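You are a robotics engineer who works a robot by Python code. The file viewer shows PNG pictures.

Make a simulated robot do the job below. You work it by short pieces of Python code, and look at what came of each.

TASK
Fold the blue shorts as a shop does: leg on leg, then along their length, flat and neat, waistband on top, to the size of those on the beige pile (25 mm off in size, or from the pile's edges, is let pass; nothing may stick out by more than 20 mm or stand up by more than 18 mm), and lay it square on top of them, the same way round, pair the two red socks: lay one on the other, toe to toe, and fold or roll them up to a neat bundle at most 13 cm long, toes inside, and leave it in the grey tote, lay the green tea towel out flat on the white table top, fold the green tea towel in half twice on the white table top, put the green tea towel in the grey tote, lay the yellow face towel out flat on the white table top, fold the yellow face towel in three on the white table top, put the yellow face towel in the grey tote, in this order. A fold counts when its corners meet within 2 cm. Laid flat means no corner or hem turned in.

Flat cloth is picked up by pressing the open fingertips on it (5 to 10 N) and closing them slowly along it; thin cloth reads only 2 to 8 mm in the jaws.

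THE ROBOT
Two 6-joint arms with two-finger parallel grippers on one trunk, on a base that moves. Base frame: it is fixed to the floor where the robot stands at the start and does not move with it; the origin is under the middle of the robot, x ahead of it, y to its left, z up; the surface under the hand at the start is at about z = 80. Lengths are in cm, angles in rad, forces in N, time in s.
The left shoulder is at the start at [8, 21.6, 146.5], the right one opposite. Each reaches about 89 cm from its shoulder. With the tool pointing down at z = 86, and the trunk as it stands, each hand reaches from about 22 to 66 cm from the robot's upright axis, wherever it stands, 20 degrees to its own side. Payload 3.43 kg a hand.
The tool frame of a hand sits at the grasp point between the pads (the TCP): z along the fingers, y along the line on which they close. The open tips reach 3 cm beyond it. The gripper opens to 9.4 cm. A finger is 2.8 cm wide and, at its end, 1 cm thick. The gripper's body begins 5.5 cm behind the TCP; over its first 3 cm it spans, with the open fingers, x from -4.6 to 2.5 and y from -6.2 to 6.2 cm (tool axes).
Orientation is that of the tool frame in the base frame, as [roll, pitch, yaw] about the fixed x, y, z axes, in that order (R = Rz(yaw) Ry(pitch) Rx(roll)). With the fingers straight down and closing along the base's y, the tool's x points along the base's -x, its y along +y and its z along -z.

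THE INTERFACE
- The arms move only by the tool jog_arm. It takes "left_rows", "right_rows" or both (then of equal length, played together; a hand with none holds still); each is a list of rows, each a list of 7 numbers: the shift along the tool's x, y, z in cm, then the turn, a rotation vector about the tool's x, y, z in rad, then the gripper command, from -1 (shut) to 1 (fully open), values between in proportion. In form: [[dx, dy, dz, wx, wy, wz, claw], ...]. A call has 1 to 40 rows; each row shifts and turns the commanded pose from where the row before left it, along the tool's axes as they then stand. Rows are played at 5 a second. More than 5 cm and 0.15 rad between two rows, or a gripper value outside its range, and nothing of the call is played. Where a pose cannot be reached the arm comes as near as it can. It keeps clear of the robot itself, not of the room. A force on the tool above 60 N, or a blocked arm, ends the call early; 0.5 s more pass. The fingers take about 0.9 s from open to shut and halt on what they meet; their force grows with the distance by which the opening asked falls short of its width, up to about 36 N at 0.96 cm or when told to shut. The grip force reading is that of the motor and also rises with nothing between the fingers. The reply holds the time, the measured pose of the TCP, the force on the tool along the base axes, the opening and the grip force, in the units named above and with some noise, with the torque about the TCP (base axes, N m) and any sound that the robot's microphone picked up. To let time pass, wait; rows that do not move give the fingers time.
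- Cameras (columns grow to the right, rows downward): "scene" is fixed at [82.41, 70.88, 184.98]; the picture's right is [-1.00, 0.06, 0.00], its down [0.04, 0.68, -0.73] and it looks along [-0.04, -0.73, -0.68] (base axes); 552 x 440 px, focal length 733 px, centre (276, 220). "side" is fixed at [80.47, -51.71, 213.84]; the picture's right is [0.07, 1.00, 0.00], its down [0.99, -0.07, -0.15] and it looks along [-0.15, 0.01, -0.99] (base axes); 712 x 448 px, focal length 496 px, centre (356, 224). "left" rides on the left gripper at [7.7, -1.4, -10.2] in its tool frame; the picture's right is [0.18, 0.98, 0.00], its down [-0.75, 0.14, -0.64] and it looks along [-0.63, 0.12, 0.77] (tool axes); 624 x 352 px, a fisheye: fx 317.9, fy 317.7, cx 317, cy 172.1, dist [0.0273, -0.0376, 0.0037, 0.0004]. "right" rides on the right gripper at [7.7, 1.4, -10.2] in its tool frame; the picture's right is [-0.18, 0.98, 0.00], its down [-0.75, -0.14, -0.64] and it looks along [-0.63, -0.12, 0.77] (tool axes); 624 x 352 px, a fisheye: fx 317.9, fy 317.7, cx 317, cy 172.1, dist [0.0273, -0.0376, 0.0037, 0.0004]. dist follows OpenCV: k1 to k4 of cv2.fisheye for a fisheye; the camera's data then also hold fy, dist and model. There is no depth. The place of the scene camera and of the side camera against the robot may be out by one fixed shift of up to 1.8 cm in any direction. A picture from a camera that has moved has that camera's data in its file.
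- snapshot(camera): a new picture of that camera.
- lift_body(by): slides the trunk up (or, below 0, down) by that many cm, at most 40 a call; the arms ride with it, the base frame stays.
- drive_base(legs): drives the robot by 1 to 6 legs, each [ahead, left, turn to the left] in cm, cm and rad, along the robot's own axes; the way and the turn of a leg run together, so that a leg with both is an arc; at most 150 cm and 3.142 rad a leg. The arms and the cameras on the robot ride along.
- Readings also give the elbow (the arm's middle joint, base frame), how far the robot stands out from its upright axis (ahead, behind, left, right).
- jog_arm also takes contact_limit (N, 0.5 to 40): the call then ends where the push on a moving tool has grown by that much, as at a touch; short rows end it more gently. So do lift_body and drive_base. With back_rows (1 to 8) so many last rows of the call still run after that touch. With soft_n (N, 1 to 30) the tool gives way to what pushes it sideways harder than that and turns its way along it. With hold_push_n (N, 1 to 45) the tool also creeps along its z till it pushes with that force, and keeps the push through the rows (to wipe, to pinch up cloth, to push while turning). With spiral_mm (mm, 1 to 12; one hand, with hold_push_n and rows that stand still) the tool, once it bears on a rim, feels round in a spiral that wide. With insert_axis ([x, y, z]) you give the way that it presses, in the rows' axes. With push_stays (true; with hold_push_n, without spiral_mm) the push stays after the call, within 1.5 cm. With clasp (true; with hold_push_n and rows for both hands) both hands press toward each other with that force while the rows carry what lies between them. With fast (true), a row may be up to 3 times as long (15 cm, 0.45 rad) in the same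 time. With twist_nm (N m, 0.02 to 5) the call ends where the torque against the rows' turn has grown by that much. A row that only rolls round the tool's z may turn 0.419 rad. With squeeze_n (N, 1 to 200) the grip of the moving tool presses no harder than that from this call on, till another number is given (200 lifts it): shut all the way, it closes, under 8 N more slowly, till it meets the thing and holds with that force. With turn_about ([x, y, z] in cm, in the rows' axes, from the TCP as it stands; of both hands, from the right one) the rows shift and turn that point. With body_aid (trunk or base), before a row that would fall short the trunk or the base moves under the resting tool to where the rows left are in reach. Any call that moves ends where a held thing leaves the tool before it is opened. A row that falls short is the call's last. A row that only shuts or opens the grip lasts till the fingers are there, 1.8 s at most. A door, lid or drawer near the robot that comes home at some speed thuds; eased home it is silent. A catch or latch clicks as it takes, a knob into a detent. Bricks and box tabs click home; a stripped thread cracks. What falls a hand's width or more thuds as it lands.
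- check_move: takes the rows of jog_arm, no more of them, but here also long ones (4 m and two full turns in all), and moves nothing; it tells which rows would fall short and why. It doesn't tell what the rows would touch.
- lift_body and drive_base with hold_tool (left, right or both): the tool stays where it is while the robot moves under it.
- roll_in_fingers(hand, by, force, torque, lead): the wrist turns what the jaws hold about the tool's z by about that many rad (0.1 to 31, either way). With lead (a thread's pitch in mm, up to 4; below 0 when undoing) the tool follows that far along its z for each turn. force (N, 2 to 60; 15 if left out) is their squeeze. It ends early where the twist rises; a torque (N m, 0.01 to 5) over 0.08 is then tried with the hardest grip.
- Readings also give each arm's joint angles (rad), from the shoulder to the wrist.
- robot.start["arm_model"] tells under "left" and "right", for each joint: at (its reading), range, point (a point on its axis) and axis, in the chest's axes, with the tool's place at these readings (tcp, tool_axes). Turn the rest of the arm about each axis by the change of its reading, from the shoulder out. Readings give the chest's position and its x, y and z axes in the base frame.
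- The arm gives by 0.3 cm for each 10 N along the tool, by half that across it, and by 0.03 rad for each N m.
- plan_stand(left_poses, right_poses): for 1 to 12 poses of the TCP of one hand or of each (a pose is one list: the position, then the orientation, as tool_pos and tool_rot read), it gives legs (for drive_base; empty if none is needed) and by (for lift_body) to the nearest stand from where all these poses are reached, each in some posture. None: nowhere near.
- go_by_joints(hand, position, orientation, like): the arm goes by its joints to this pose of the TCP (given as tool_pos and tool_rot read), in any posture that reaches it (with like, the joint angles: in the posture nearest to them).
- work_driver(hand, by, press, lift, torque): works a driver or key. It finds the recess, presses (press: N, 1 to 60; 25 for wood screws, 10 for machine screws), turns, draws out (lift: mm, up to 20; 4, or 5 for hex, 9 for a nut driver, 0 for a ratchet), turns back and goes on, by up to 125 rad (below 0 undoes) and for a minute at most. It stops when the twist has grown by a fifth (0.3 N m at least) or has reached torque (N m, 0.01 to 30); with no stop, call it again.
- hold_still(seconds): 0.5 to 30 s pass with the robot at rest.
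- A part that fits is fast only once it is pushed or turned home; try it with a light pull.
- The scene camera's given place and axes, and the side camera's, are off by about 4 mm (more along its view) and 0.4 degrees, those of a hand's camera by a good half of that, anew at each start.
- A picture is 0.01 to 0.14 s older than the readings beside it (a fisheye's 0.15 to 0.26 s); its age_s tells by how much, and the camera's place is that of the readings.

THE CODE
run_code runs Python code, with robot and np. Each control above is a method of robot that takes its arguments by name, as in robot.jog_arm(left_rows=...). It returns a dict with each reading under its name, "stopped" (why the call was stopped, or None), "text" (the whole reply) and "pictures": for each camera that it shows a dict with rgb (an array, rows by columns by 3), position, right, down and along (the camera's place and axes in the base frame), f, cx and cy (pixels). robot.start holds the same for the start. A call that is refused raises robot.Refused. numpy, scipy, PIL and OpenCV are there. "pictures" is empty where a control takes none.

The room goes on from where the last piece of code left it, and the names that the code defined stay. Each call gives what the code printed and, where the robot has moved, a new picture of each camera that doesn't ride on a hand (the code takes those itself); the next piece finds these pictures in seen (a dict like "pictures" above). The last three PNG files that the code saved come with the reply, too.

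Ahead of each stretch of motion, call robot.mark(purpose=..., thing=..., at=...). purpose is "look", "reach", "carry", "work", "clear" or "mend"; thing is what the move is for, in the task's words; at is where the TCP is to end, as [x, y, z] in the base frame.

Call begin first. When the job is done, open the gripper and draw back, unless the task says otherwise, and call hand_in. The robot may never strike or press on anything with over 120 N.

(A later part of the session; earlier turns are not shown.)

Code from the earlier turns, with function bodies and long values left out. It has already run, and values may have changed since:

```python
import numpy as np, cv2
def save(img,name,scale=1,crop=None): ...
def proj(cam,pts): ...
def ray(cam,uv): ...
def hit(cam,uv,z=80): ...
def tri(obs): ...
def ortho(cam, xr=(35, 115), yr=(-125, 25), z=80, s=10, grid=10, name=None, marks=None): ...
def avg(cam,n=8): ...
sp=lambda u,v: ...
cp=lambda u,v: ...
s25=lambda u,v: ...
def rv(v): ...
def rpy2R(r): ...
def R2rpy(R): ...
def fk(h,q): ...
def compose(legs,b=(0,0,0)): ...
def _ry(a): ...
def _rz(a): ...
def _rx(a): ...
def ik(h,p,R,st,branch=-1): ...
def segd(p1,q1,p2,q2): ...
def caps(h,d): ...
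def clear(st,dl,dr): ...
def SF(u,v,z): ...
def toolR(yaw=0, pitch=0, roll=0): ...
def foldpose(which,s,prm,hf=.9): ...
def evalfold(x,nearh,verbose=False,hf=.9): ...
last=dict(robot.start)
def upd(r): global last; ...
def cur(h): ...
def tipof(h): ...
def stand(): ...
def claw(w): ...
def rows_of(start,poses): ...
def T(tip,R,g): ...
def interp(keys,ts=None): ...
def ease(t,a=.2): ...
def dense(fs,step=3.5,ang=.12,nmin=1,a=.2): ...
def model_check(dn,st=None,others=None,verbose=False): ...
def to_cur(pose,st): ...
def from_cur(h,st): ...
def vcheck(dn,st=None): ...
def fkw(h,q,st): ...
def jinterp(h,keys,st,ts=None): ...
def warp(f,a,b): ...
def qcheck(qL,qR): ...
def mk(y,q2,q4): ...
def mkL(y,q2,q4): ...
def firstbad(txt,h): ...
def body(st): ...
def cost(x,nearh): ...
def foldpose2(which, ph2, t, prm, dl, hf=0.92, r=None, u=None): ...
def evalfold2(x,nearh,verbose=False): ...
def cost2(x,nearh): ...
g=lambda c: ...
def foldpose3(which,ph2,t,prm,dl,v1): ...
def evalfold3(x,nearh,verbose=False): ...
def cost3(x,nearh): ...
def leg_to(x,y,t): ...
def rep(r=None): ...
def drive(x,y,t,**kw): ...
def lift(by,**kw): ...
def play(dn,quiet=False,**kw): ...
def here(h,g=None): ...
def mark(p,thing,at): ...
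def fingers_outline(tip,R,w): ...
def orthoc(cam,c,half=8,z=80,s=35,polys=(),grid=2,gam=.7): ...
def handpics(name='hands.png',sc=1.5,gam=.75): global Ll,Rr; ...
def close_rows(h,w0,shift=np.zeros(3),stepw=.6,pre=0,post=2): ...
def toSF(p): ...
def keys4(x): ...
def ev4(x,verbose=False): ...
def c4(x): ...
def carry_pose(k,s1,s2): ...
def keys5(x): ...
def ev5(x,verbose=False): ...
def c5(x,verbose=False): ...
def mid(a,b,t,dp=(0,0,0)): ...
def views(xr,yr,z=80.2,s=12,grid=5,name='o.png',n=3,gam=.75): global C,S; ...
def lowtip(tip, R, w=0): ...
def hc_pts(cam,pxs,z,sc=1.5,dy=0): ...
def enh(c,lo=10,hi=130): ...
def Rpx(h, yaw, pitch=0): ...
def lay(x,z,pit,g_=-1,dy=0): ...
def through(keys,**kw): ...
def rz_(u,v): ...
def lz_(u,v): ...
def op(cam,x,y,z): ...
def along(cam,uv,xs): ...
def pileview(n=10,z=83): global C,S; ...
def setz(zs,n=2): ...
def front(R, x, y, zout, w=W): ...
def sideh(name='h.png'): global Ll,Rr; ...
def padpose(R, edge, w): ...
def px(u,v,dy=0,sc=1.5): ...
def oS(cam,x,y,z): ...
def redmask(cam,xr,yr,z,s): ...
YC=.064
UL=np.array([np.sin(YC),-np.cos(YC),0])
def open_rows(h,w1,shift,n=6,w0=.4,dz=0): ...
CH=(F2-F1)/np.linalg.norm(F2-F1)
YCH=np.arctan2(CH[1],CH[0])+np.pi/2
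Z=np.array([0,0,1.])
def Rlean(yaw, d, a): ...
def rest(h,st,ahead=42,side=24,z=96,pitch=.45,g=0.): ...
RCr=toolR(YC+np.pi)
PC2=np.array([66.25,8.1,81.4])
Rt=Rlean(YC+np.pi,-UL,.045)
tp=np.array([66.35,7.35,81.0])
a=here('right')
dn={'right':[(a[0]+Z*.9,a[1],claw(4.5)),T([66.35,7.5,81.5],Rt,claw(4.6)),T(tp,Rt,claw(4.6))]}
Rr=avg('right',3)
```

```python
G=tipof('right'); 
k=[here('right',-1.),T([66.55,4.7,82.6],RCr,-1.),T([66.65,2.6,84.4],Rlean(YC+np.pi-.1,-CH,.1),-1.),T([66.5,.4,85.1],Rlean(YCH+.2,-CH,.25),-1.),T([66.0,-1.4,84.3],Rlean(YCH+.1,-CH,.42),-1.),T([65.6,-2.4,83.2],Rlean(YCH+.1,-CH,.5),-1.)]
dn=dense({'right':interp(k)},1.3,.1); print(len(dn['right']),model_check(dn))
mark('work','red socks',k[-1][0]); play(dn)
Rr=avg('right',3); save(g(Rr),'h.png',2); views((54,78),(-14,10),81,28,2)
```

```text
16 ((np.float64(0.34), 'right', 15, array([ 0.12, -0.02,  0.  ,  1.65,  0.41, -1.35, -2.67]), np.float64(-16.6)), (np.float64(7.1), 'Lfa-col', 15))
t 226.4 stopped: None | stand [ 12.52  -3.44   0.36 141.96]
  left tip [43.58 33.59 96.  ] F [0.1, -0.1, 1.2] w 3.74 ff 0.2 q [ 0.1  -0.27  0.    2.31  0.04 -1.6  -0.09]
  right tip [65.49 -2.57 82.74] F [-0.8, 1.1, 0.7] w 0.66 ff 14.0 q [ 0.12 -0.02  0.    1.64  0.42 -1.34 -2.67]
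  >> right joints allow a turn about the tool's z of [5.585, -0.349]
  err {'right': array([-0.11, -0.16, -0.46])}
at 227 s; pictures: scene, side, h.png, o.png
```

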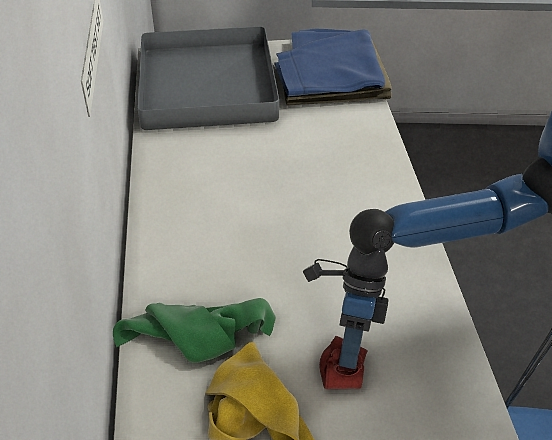

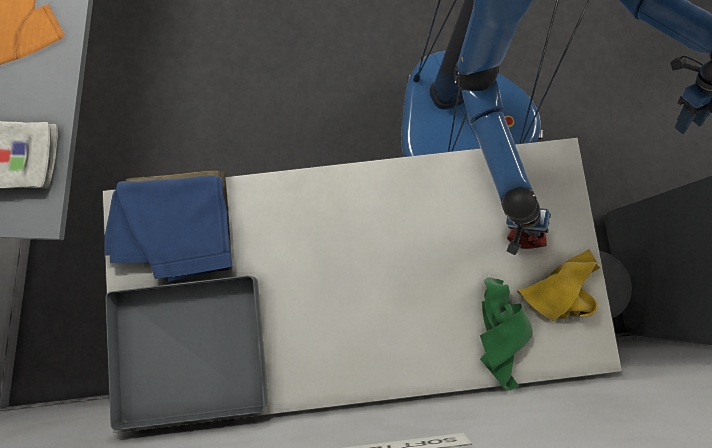

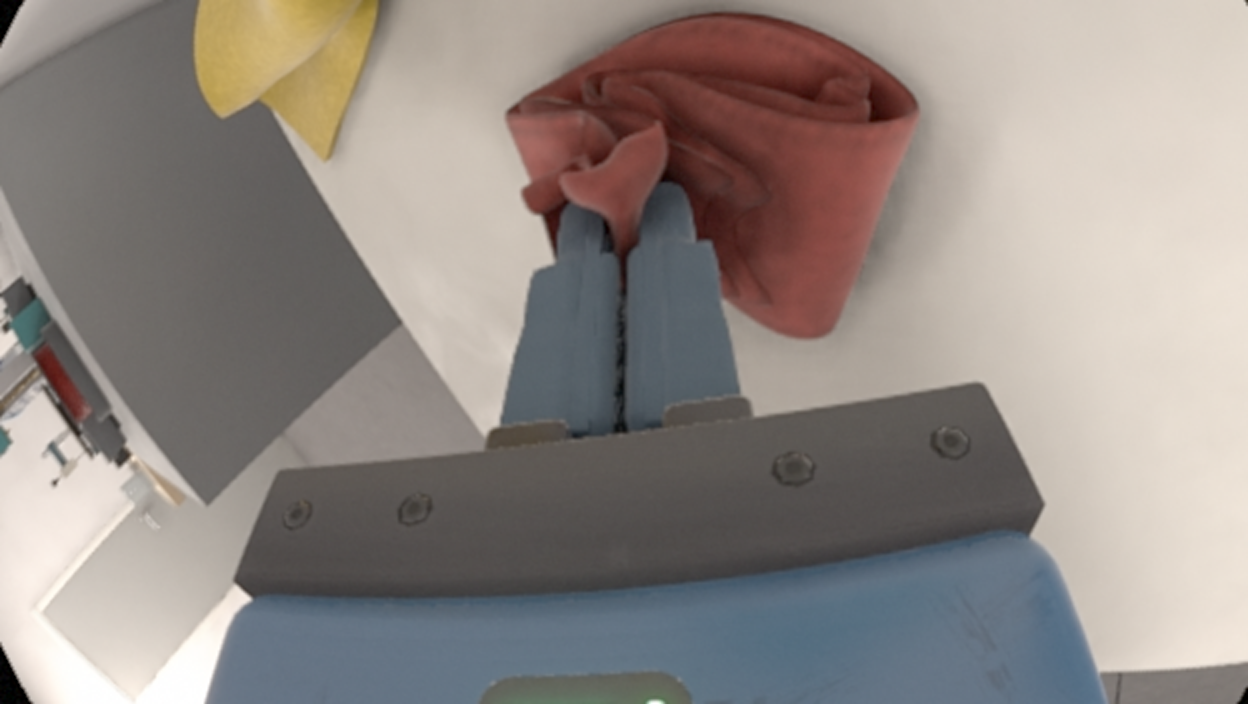

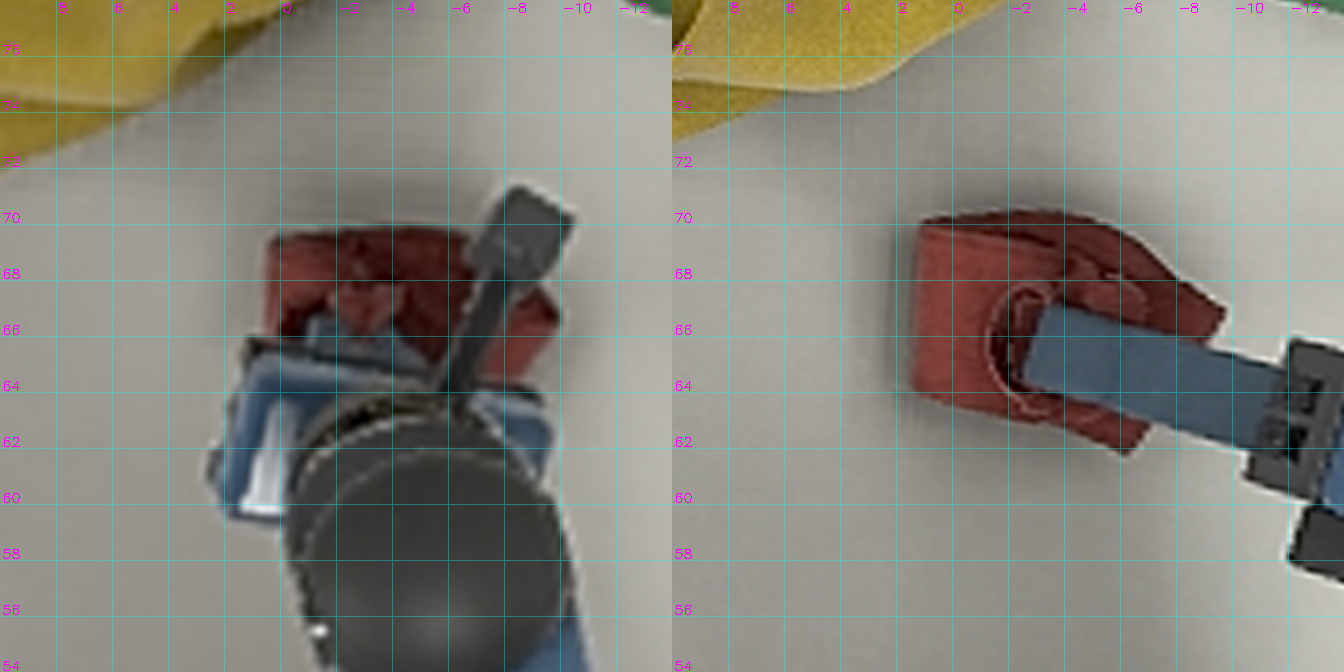

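```python
a=here('right'); R1=Rlean(YCH+.1,-CH,.2); t0=tipof('right')
k=[(a[0],a[1],claw(1.2)),T(t0+Z*.7,Rlean(YCH+.1,-CH,.35),claw(3.2)),T(t0+Z*.9-CH*.2,R1,claw(5.2))]
dn=dense({'right':interp(k,[0,.5,1])},1,.07,nmin=6); mark('work','red socks',k[-1][0]); play(dn)
Rr=avg('right',3); save(g(Rr),'h.png',2); views((54,78),(-14,10),82,28,2)
```

```text
t 228.3 stopped: None | stand [ 12.52  -3.45   0.36 141.96]
  left tip [43.58 33.58 96.  ] F [0.0, 0.0, 1.1] w 3.74 ff 0.0 q [ 0.1  -0.27  0.    2.31  0.04 -1.6  -0.09]
  right tip [65.43 -2.7  83.66] F [-0.2, 0.4, 0.1] w 5.17 ff 0.0 q [-0.01  0.09  0.    1.62  0.15 -1.56 -2.49]
  >> right joints allow a turn about the tool's z of [5.411, -0.524]
  err {'right': array([0.  , 0.05, 0.02])}
at 228 s; pictures: scene, side, h.png, o.png
```

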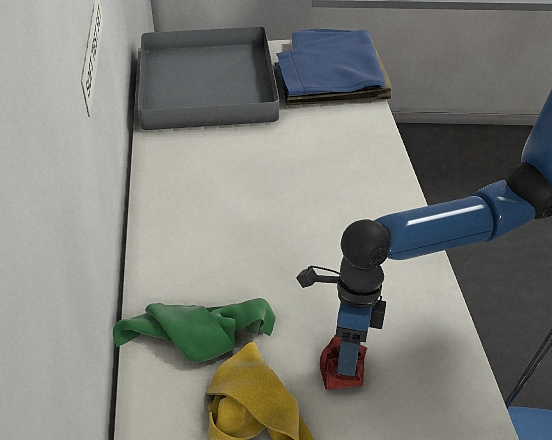

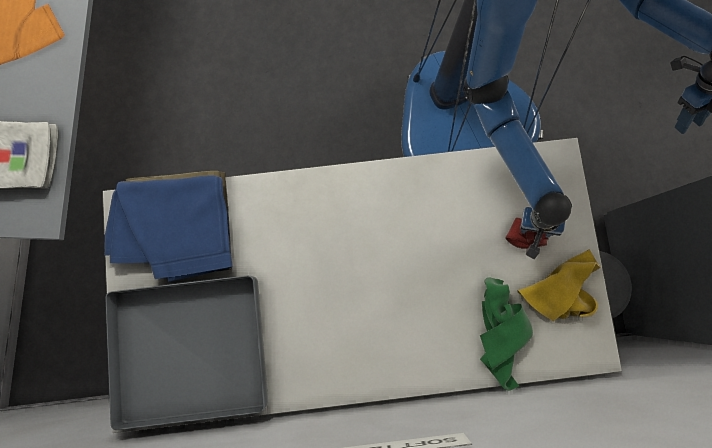

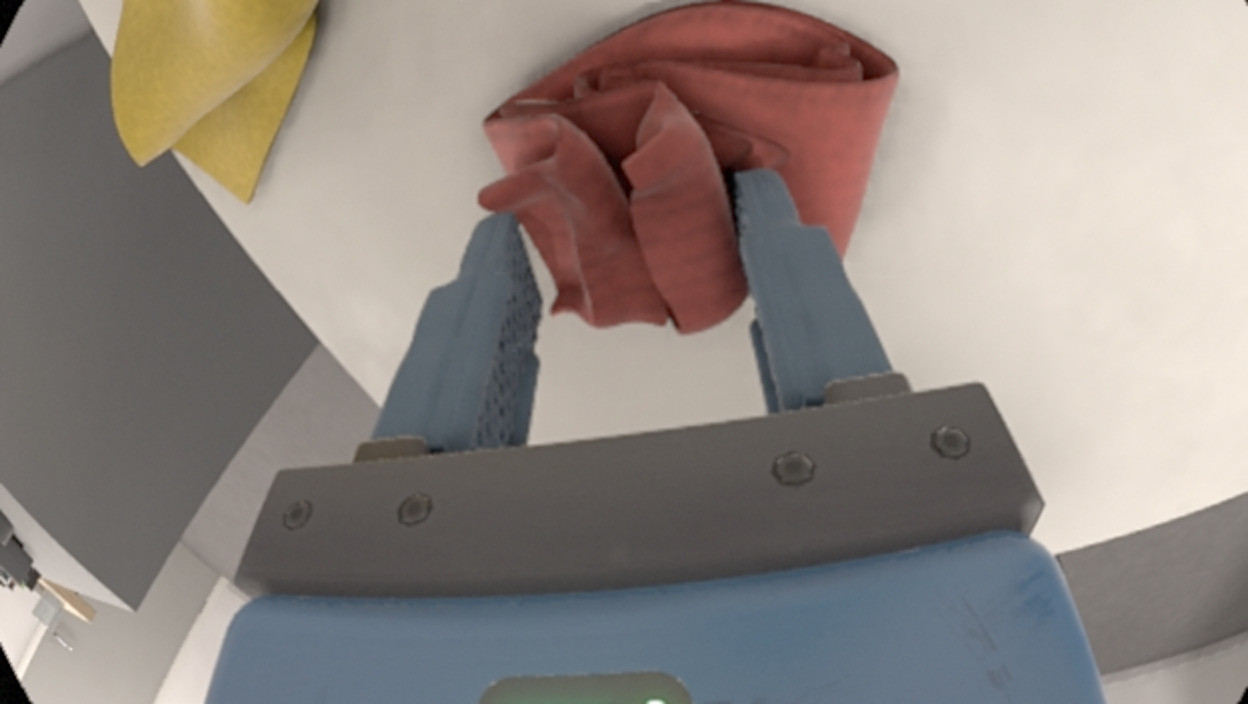

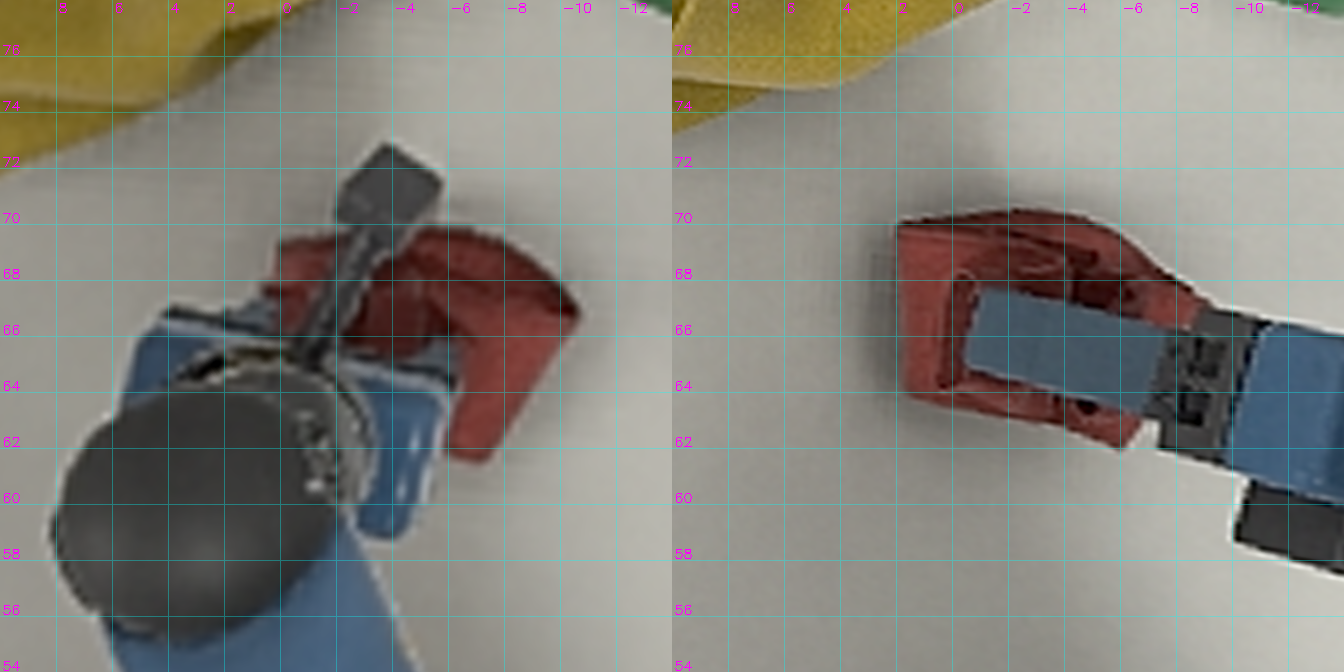

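```python
YS=YCH+.1; DS=-np.array([np.cos(YS-np.pi/2),np.sin(YS-np.pi/2),0]); print(DS)
Rs=Rlean(YS,-DS,.16); WS=6.4
def backf(pin,R=Rs,w=WS):
    # pose with the rear finger's inner lower edge at pin
    yv=R[:,1]*np.sign(R[:,1]@DS); return T(np.asarray(pin,float)+yv*w/2,R,claw(w))
p0=np.array([66.4,.75,0])
k=[here('right'),backf(p0+Z*83.9,Rlean(YS,-DS,.02)),backf(p0+Z*82.7),backf(p0+DS*1.5+Z*82.65),backf(p0+DS*4.5+Z*82.65)]
dn=dense({'right':interp(k)},.9,.08); print(len(dn['right']),model_check(dn))
mark('work','red socks',k[-1][0]); play(dn)
Rr=avg('right',3); save(g(Rr),'h.png',2); views((54,78),(-16,8),82,28,2)
```

```text
[-0.27612925 -0.96112051 -0.        ]
23 ((np.float64(0.23), 'right', 20, array([-0.09,  0.18,  0.  ,  1.49, -0.12, -1.77, -2.43]), np.float64(-13.2)), (np.float64(7.1), 'Lfa-col', 22))
t 233.2 stopped: None | stand [ 12.52  -3.46   0.36 141.96]
  left tip [43.58 33.58 96.  ] F [0.2, -0.1, 0.9] w 3.74 ff 0.2 q [ 0.1  -0.27  0.    2.31  0.04 -1.6  -0.09]
  right tip [64.21 -6.69 83.16] F [0.5, 0.6, -0.9] w 6.27 ff 0.1 q [-0.09  0.17  0.    1.5  -0.12 -1.78 -2.44]
  >> right joints allow a turn about the tool's z of [5.411, -0.524]
  err {'right': array([-0.07, -0.07, -0.  ])}
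at 233 s; pictures: scene, side, h.png, o.png
```

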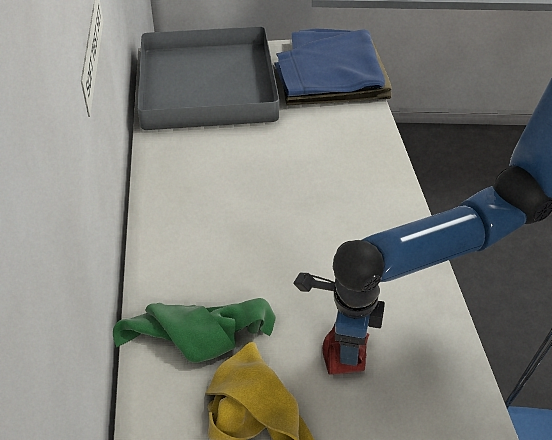

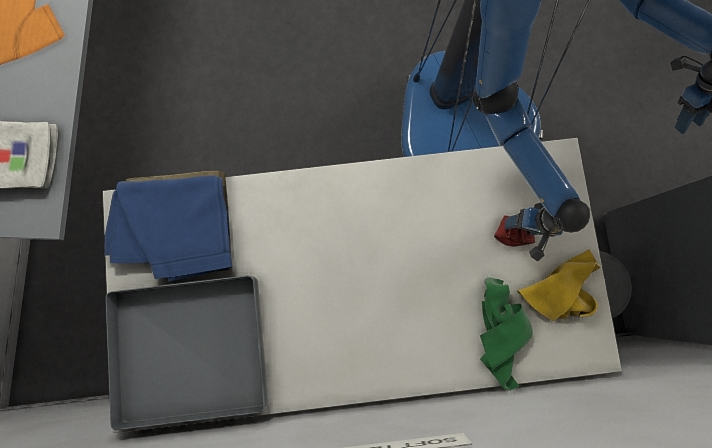

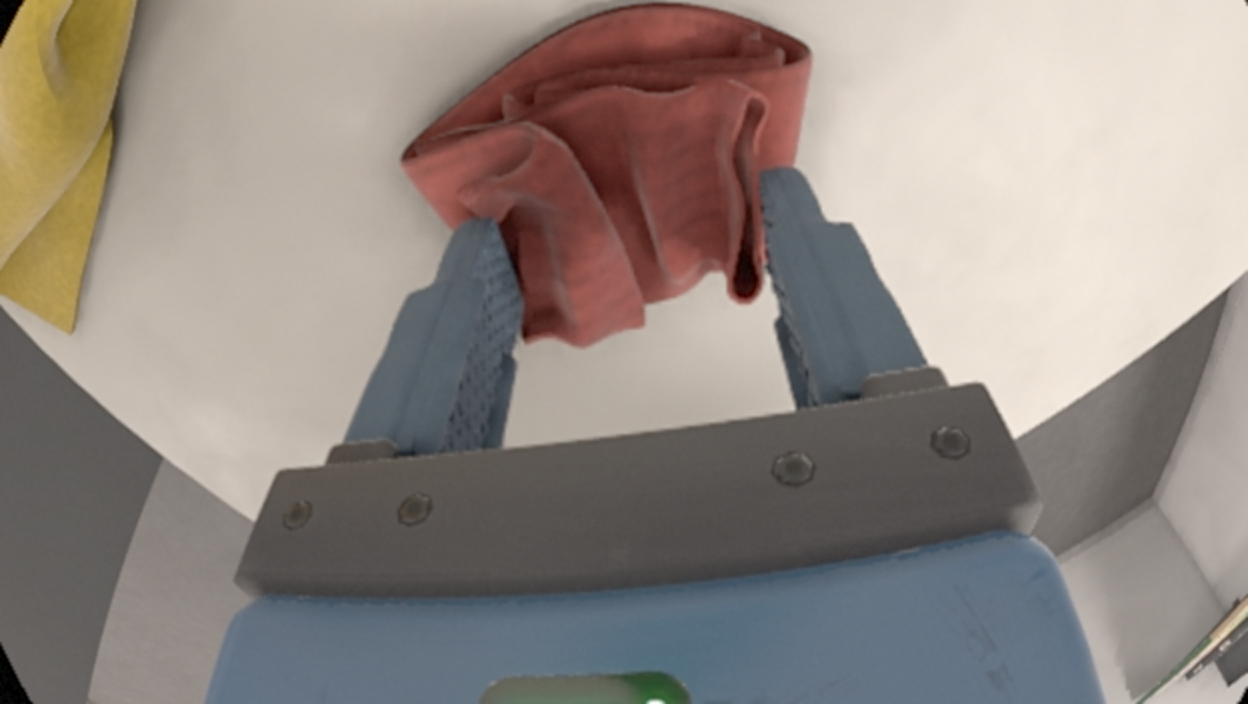

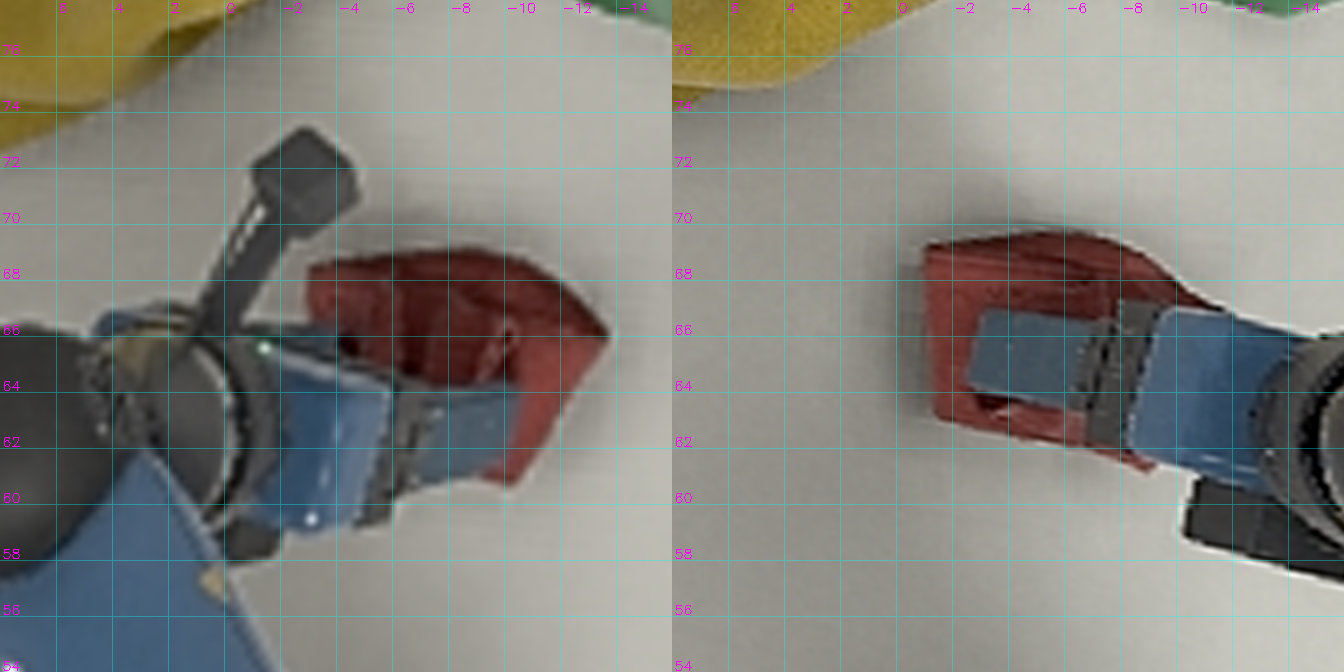

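```python
p1=p0+DS*4.5
k=[here('right'),backf(p1+DS*.55+Z*83.5),backf(p1+DS*1.3+Z*84.2),backf(p1+DS*2.6+Z*84.5),backf(p1+DS*3.8+Z*84.4)]
dn=dense({'right':interp(k)},.6,.08); print(len(dn['right']),model_check(dn))
mark('work','red socks',k[-1][0]); play(dn)
Rr=avg('right',3); save(g(Rr),'h.png',2); views((54,78),(-20,4),82,28,2)
```

```text
10 ((np.float64(0.17), 'right', 9, array([-0.01,  0.11,  0.  ,  1.64, -0.13, -1.84, -2.52]), np.float64(-16.4)), (np.float64(7.1), 'Lfa-col', 9))
t 235.6 stopped: None | stand [ 12.52  -3.45   0.36 141.96]
  left tip [43.58 33.58 96.  ] F [0.1, 0.1, 1.0] w 3.74 ff 0.0 q [ 0.1  -0.27  0.    2.31  0.04 -1.6  -0.09]
  right tip [ 63.29 -10.27  84.94] F [-0.1, -0.3, 1.0] w 6.27 ff 0.0 q [-0.02  0.11  0.    1.63 -0.13 -1.84 -2.52]
  >> right joints allow a turn about the tool's z of [5.411, -0.349]
  err {'right': array([0.06, 0.  , 0.03])}
at 236 s; pictures: scene, side, h.png, o.png
```

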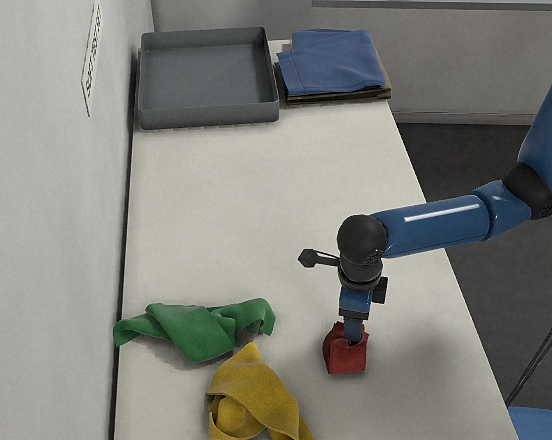

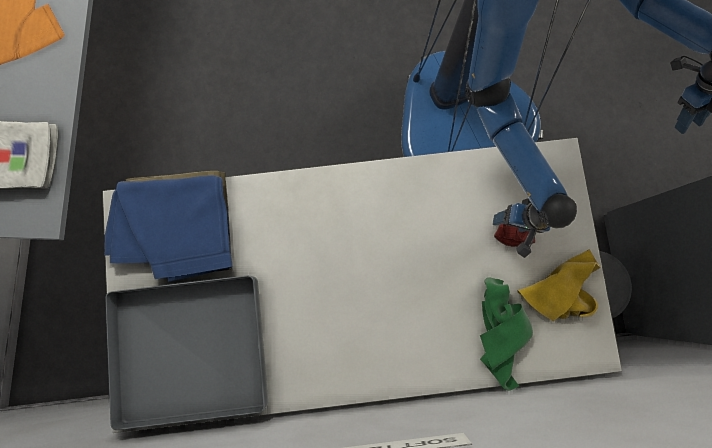

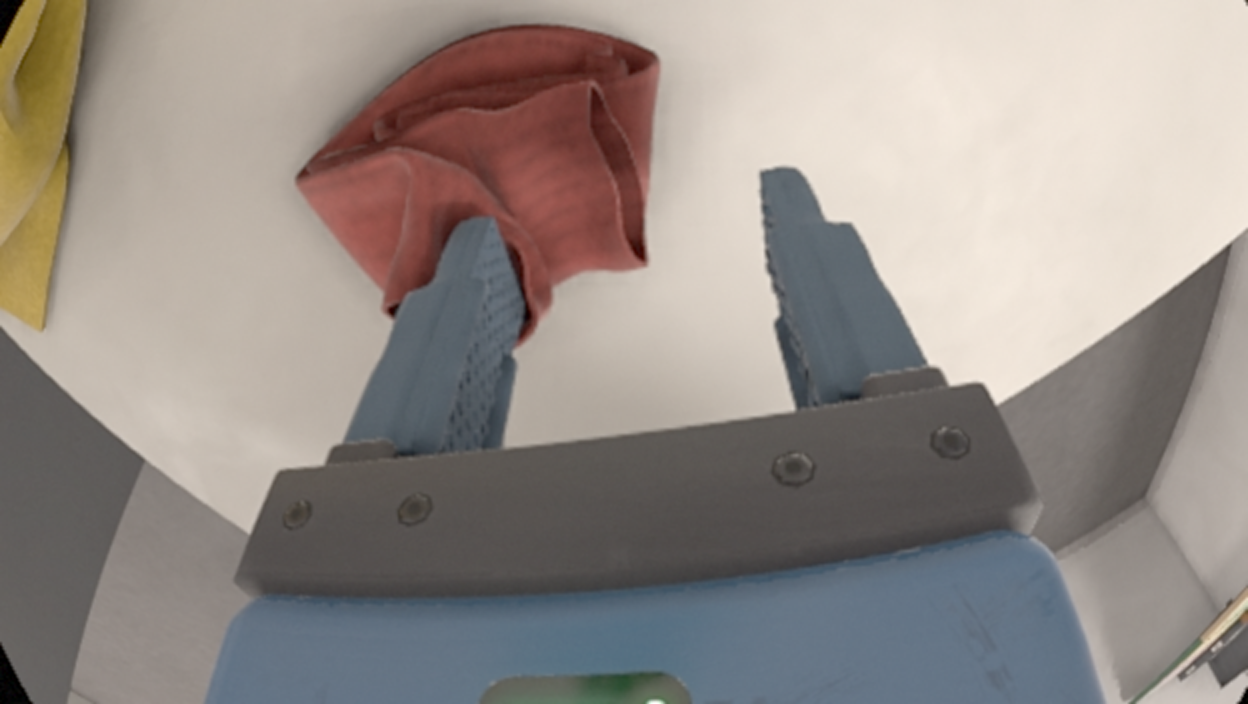

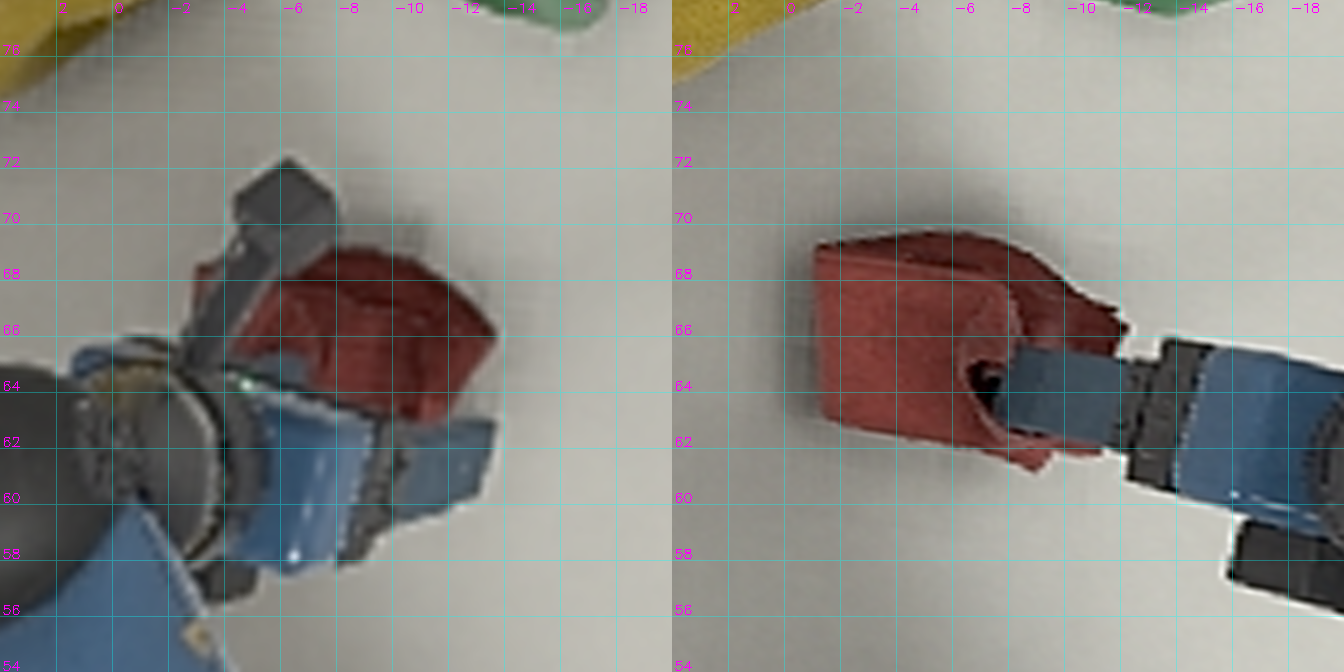

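```python
k=[here('right'),backf(p1+DS*5.3+Z*84.2),backf(p1+DS*6.6+Z*83.9),backf(p1+DS*7.6+Z*84.4),backf(p1+DS*8+Z*85.6)]
dn=dense({'right':interp(k)},.8,.08); print(len(dn['right']),model_check(dn))
mark('work','red socks',k[-1][0]); play(dn)
Rr=avg('right',3); save(g(Rr),'h.png',2); views((54,78),(-20,4),82,28,2)
```

```text
9 ((np.float64(0.13), 'right', 8, array([ 0.08,  0.04,  0.  ,  1.75, -0.14, -1.88, -2.62]), np.float64(-18.9)), (np.float64(7.1), 'Lfa-col', 8))
t 237.9 stopped: None | stand [ 12.52  -3.46   0.36 141.96]
  left tip [43.58 33.57 96.  ] F [0.0, -0.2, 1.2] w 3.74 ff 0.1 q [ 0.1  -0.27  0.    2.31  0.04 -1.6  -0.09]
  right tip [ 62.05 -14.31  86.05] F [0.5, -0.9, -0.2] w 6.27 ff 0.0 q [ 0.08  0.04  0.    1.75 -0.14 -1.87 -2.62]
  >> right joints allow a turn about the tool's z of [5.585, -0.349]
  err {'right': array([-0.02, -0.03, -0.06])}
at 238 s; pictures: scene, side, h.png, o.png
```

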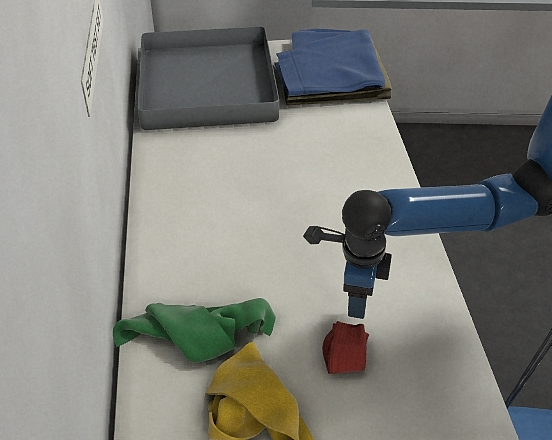

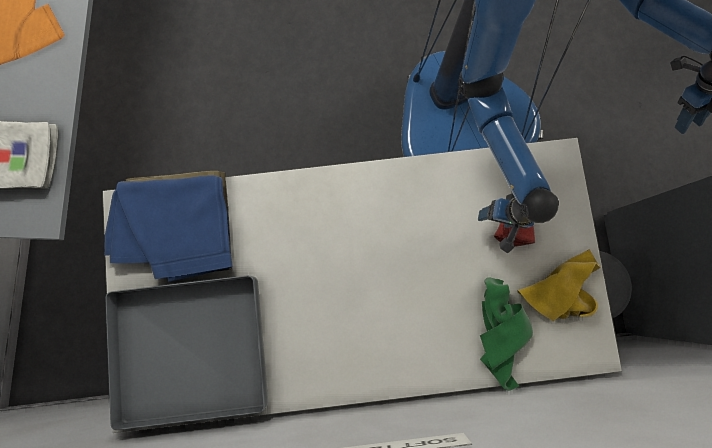

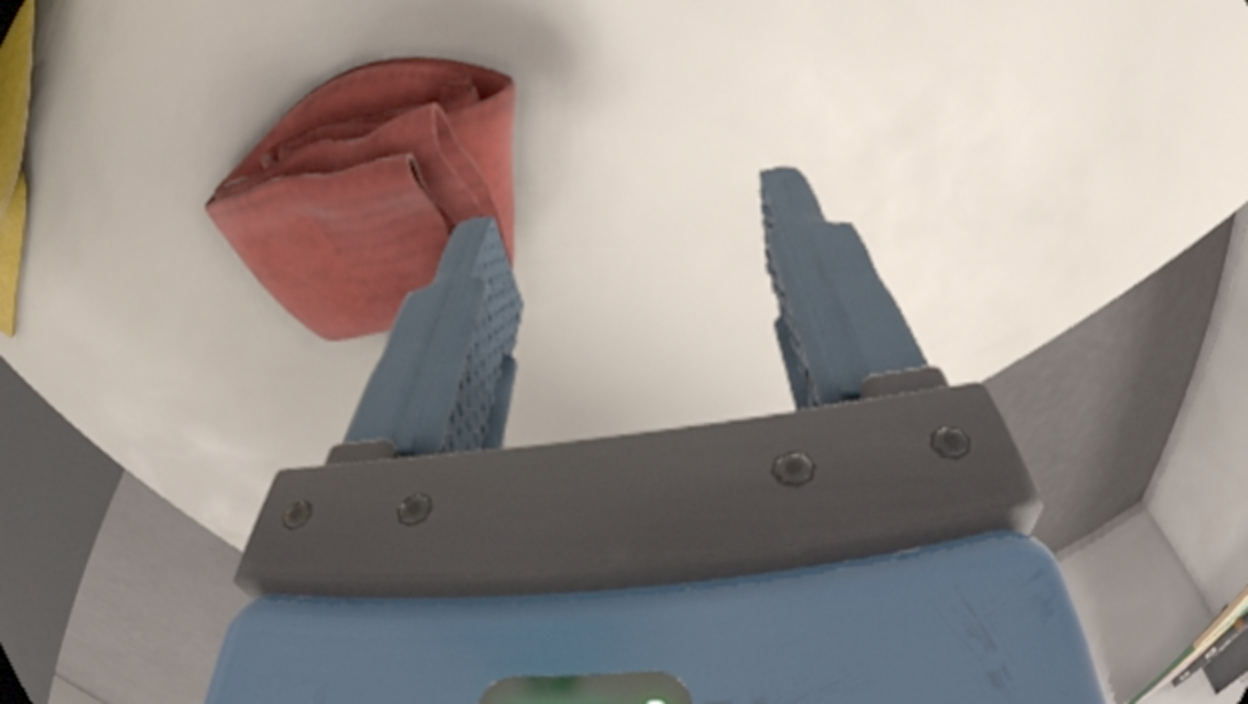

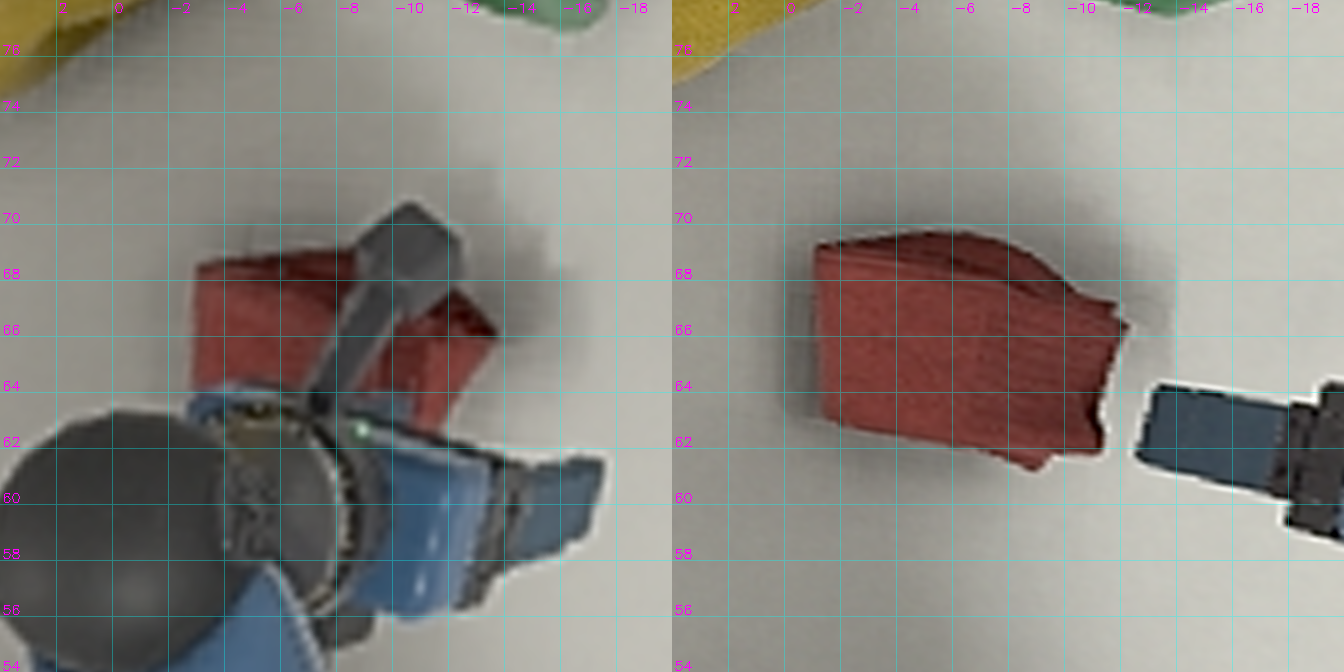

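```python
YB=1.37; RB=toolR(YB); PB=np.array([65.4,-7.3,0])
a=here('right'); b=T(PB+Z*86.2,RB,claw(9.1))
k=[a,mid(a,b,.5,(0,0,.6)),b]
dn=dense({'right':interp(k)},2,.14); print(len(dn['right']),model_check(dn))
mark('reach','red socks',PB+Z*83.3); play(dn)
Rr=avg('right',3); save(g(Rr),'h.png',2)
save(np.hstack([orthoc(Rr,(65.4,-7.3),8,z,40,fingers_outline(PB+Z*z,RB,9.1)) for z in (80.3,82)]),'h2.png')
```

```text
14 ((np.float64(0.12), 'right', 4, array([ 0.06,  0.09,  0.  ,  1.72, -0.08, -1.89, -2.11]), np.float64(-18.2)), (np.float64(7.1), 'Lfa-col', 13))
t 241.2 stopped: None | stand [ 12.53  -3.45   0.36 141.96]
  left tip [43.58 33.58 95.99] F [0.2, 0.0, 1.1] w 3.74 ff 0.1 q [ 0.1  -0.27  0.    2.31  0.04 -1.6  -0.09]
  right tip [65.4  -7.23 86.23] F [0.1, -1.1, -0.6] w 8.91 ff 0.0 q [ 0.    0.13  0.    1.66 -0.   -1.78 -1.02]
  >> right joints allow a turn about the tool's z of [4.014, -1.92]
  err {'right': array([0.  , 0.08, 0.03])}
at 241 s; pictures: scene, side, h.png, h2.png
```

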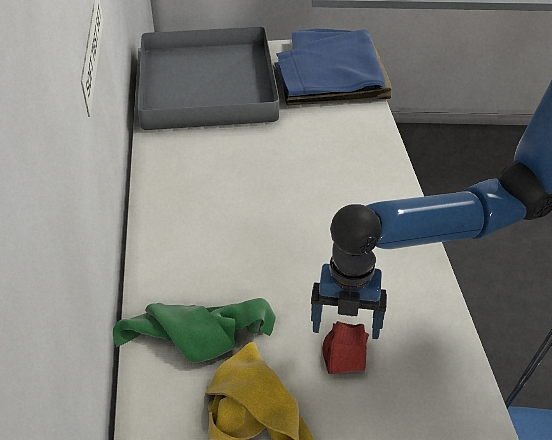

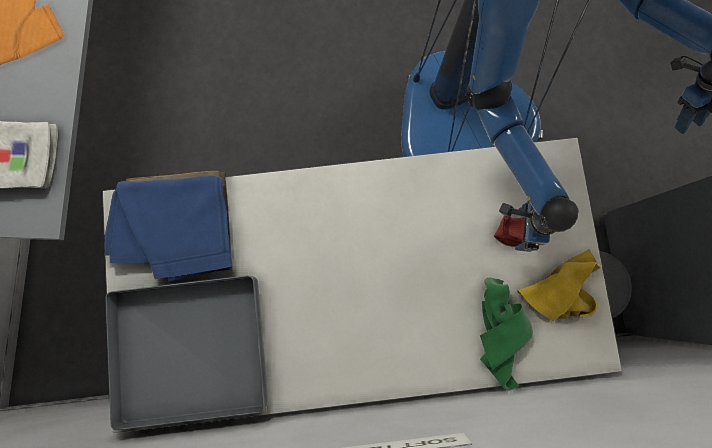

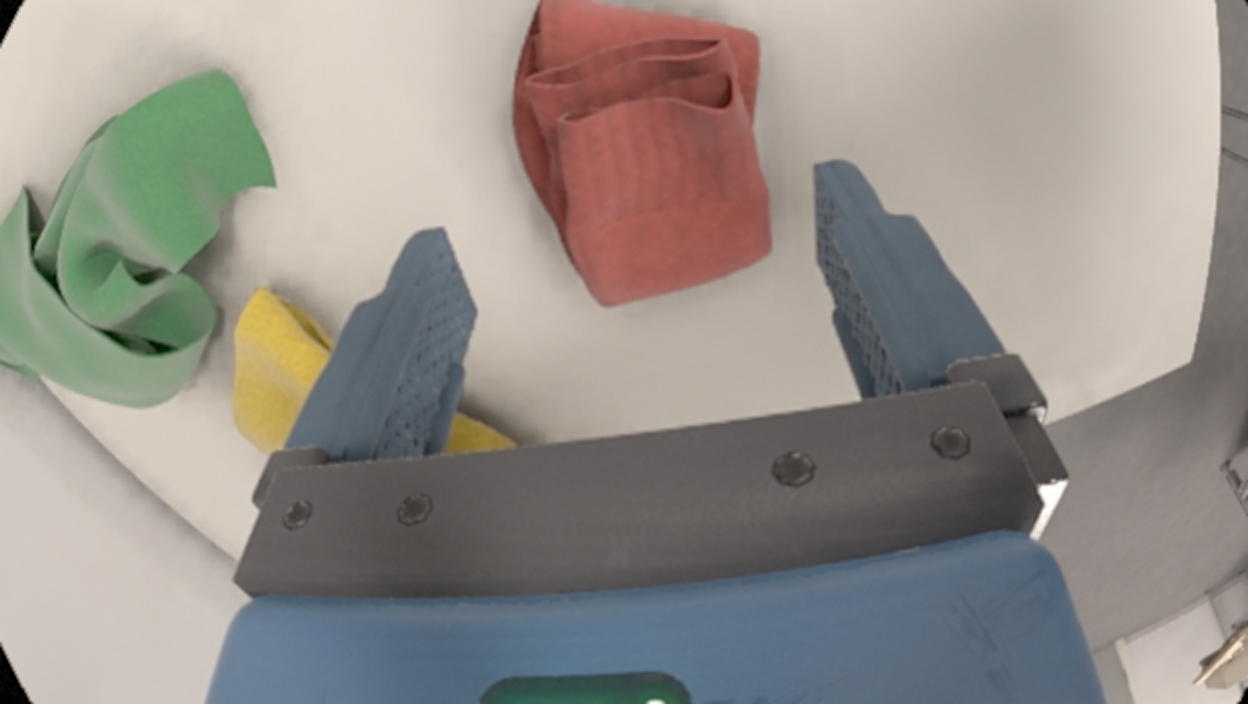

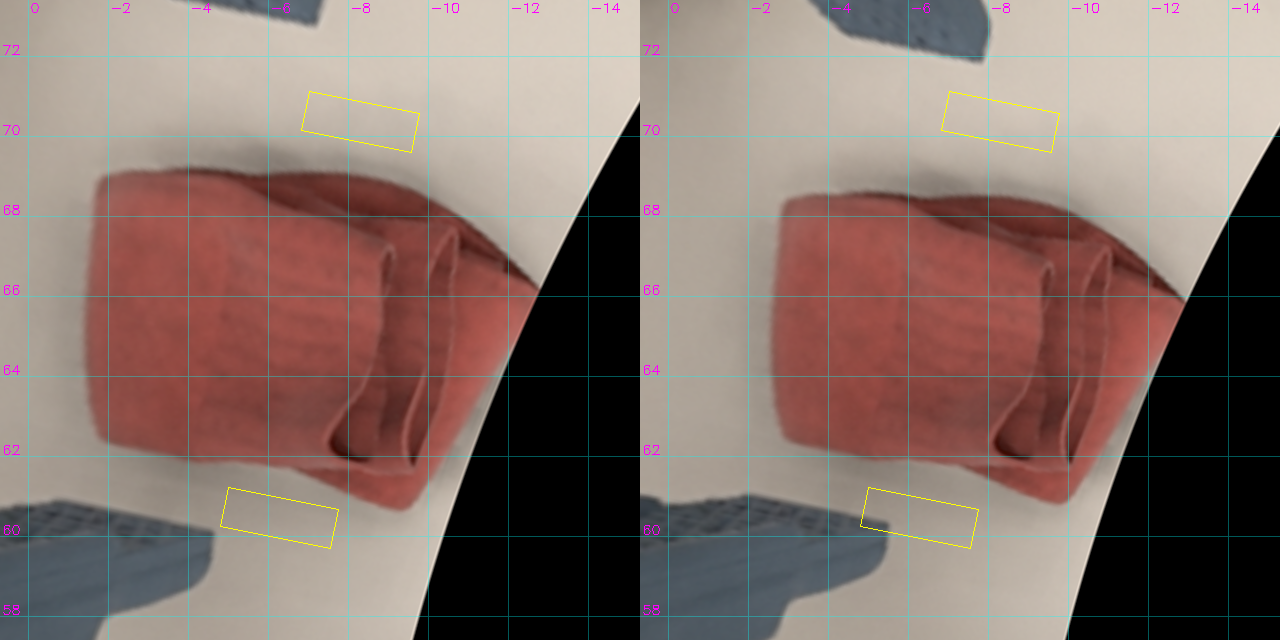

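```python
PB=np.array([65.1,-7.15,0])
dn=dense({'right':interp([here('right'),T(PB+Z*80.2,RB,claw(9.1))])},1.6); mark('reach','red socks',PB+Z*83.2)
dn['right']+=[T(PB+Z*80.2,RB,claw(w)) for w in np.linspace(8.5,4.2,9)]+[T(PB+Z*80.2,RB,claw(4.2))]
play(dn)
Rr=avg('right',3); save(g(Rr),'h.png',2); C=avg('scene',4); save(g(C),'h2.png',8,(300,300,400,400))
```

```text
t 259.9 stopped: None | stand [ 12.52  -3.46   0.36 141.96]
  left tip [43.58 33.58 96.  ] F [0.1, 0.0, 1.1] w 3.74 ff 0.0 q [ 0.1  -0.27  0.    2.31  0.04 -1.6  -0.09]
  right tip [65.1  -7.18 80.17] F [-1.1, -0.9, 1.5] w 4.25 ff 0.4 q [ 0.    0.13  0.    1.47 -0.   -1.6  -1.02]
  >> left_mean force [0.09, -0.2, 1.05]
  >> right_mean force [-1.23, -0.82, 1.49]
  >> right joints allow a turn about the tool's z of [4.014, -1.92]
  err {'right': array([ 0.  , -0.02, -0.03])}
at 260 s; pictures: scene, side, h.png, h2.png
```

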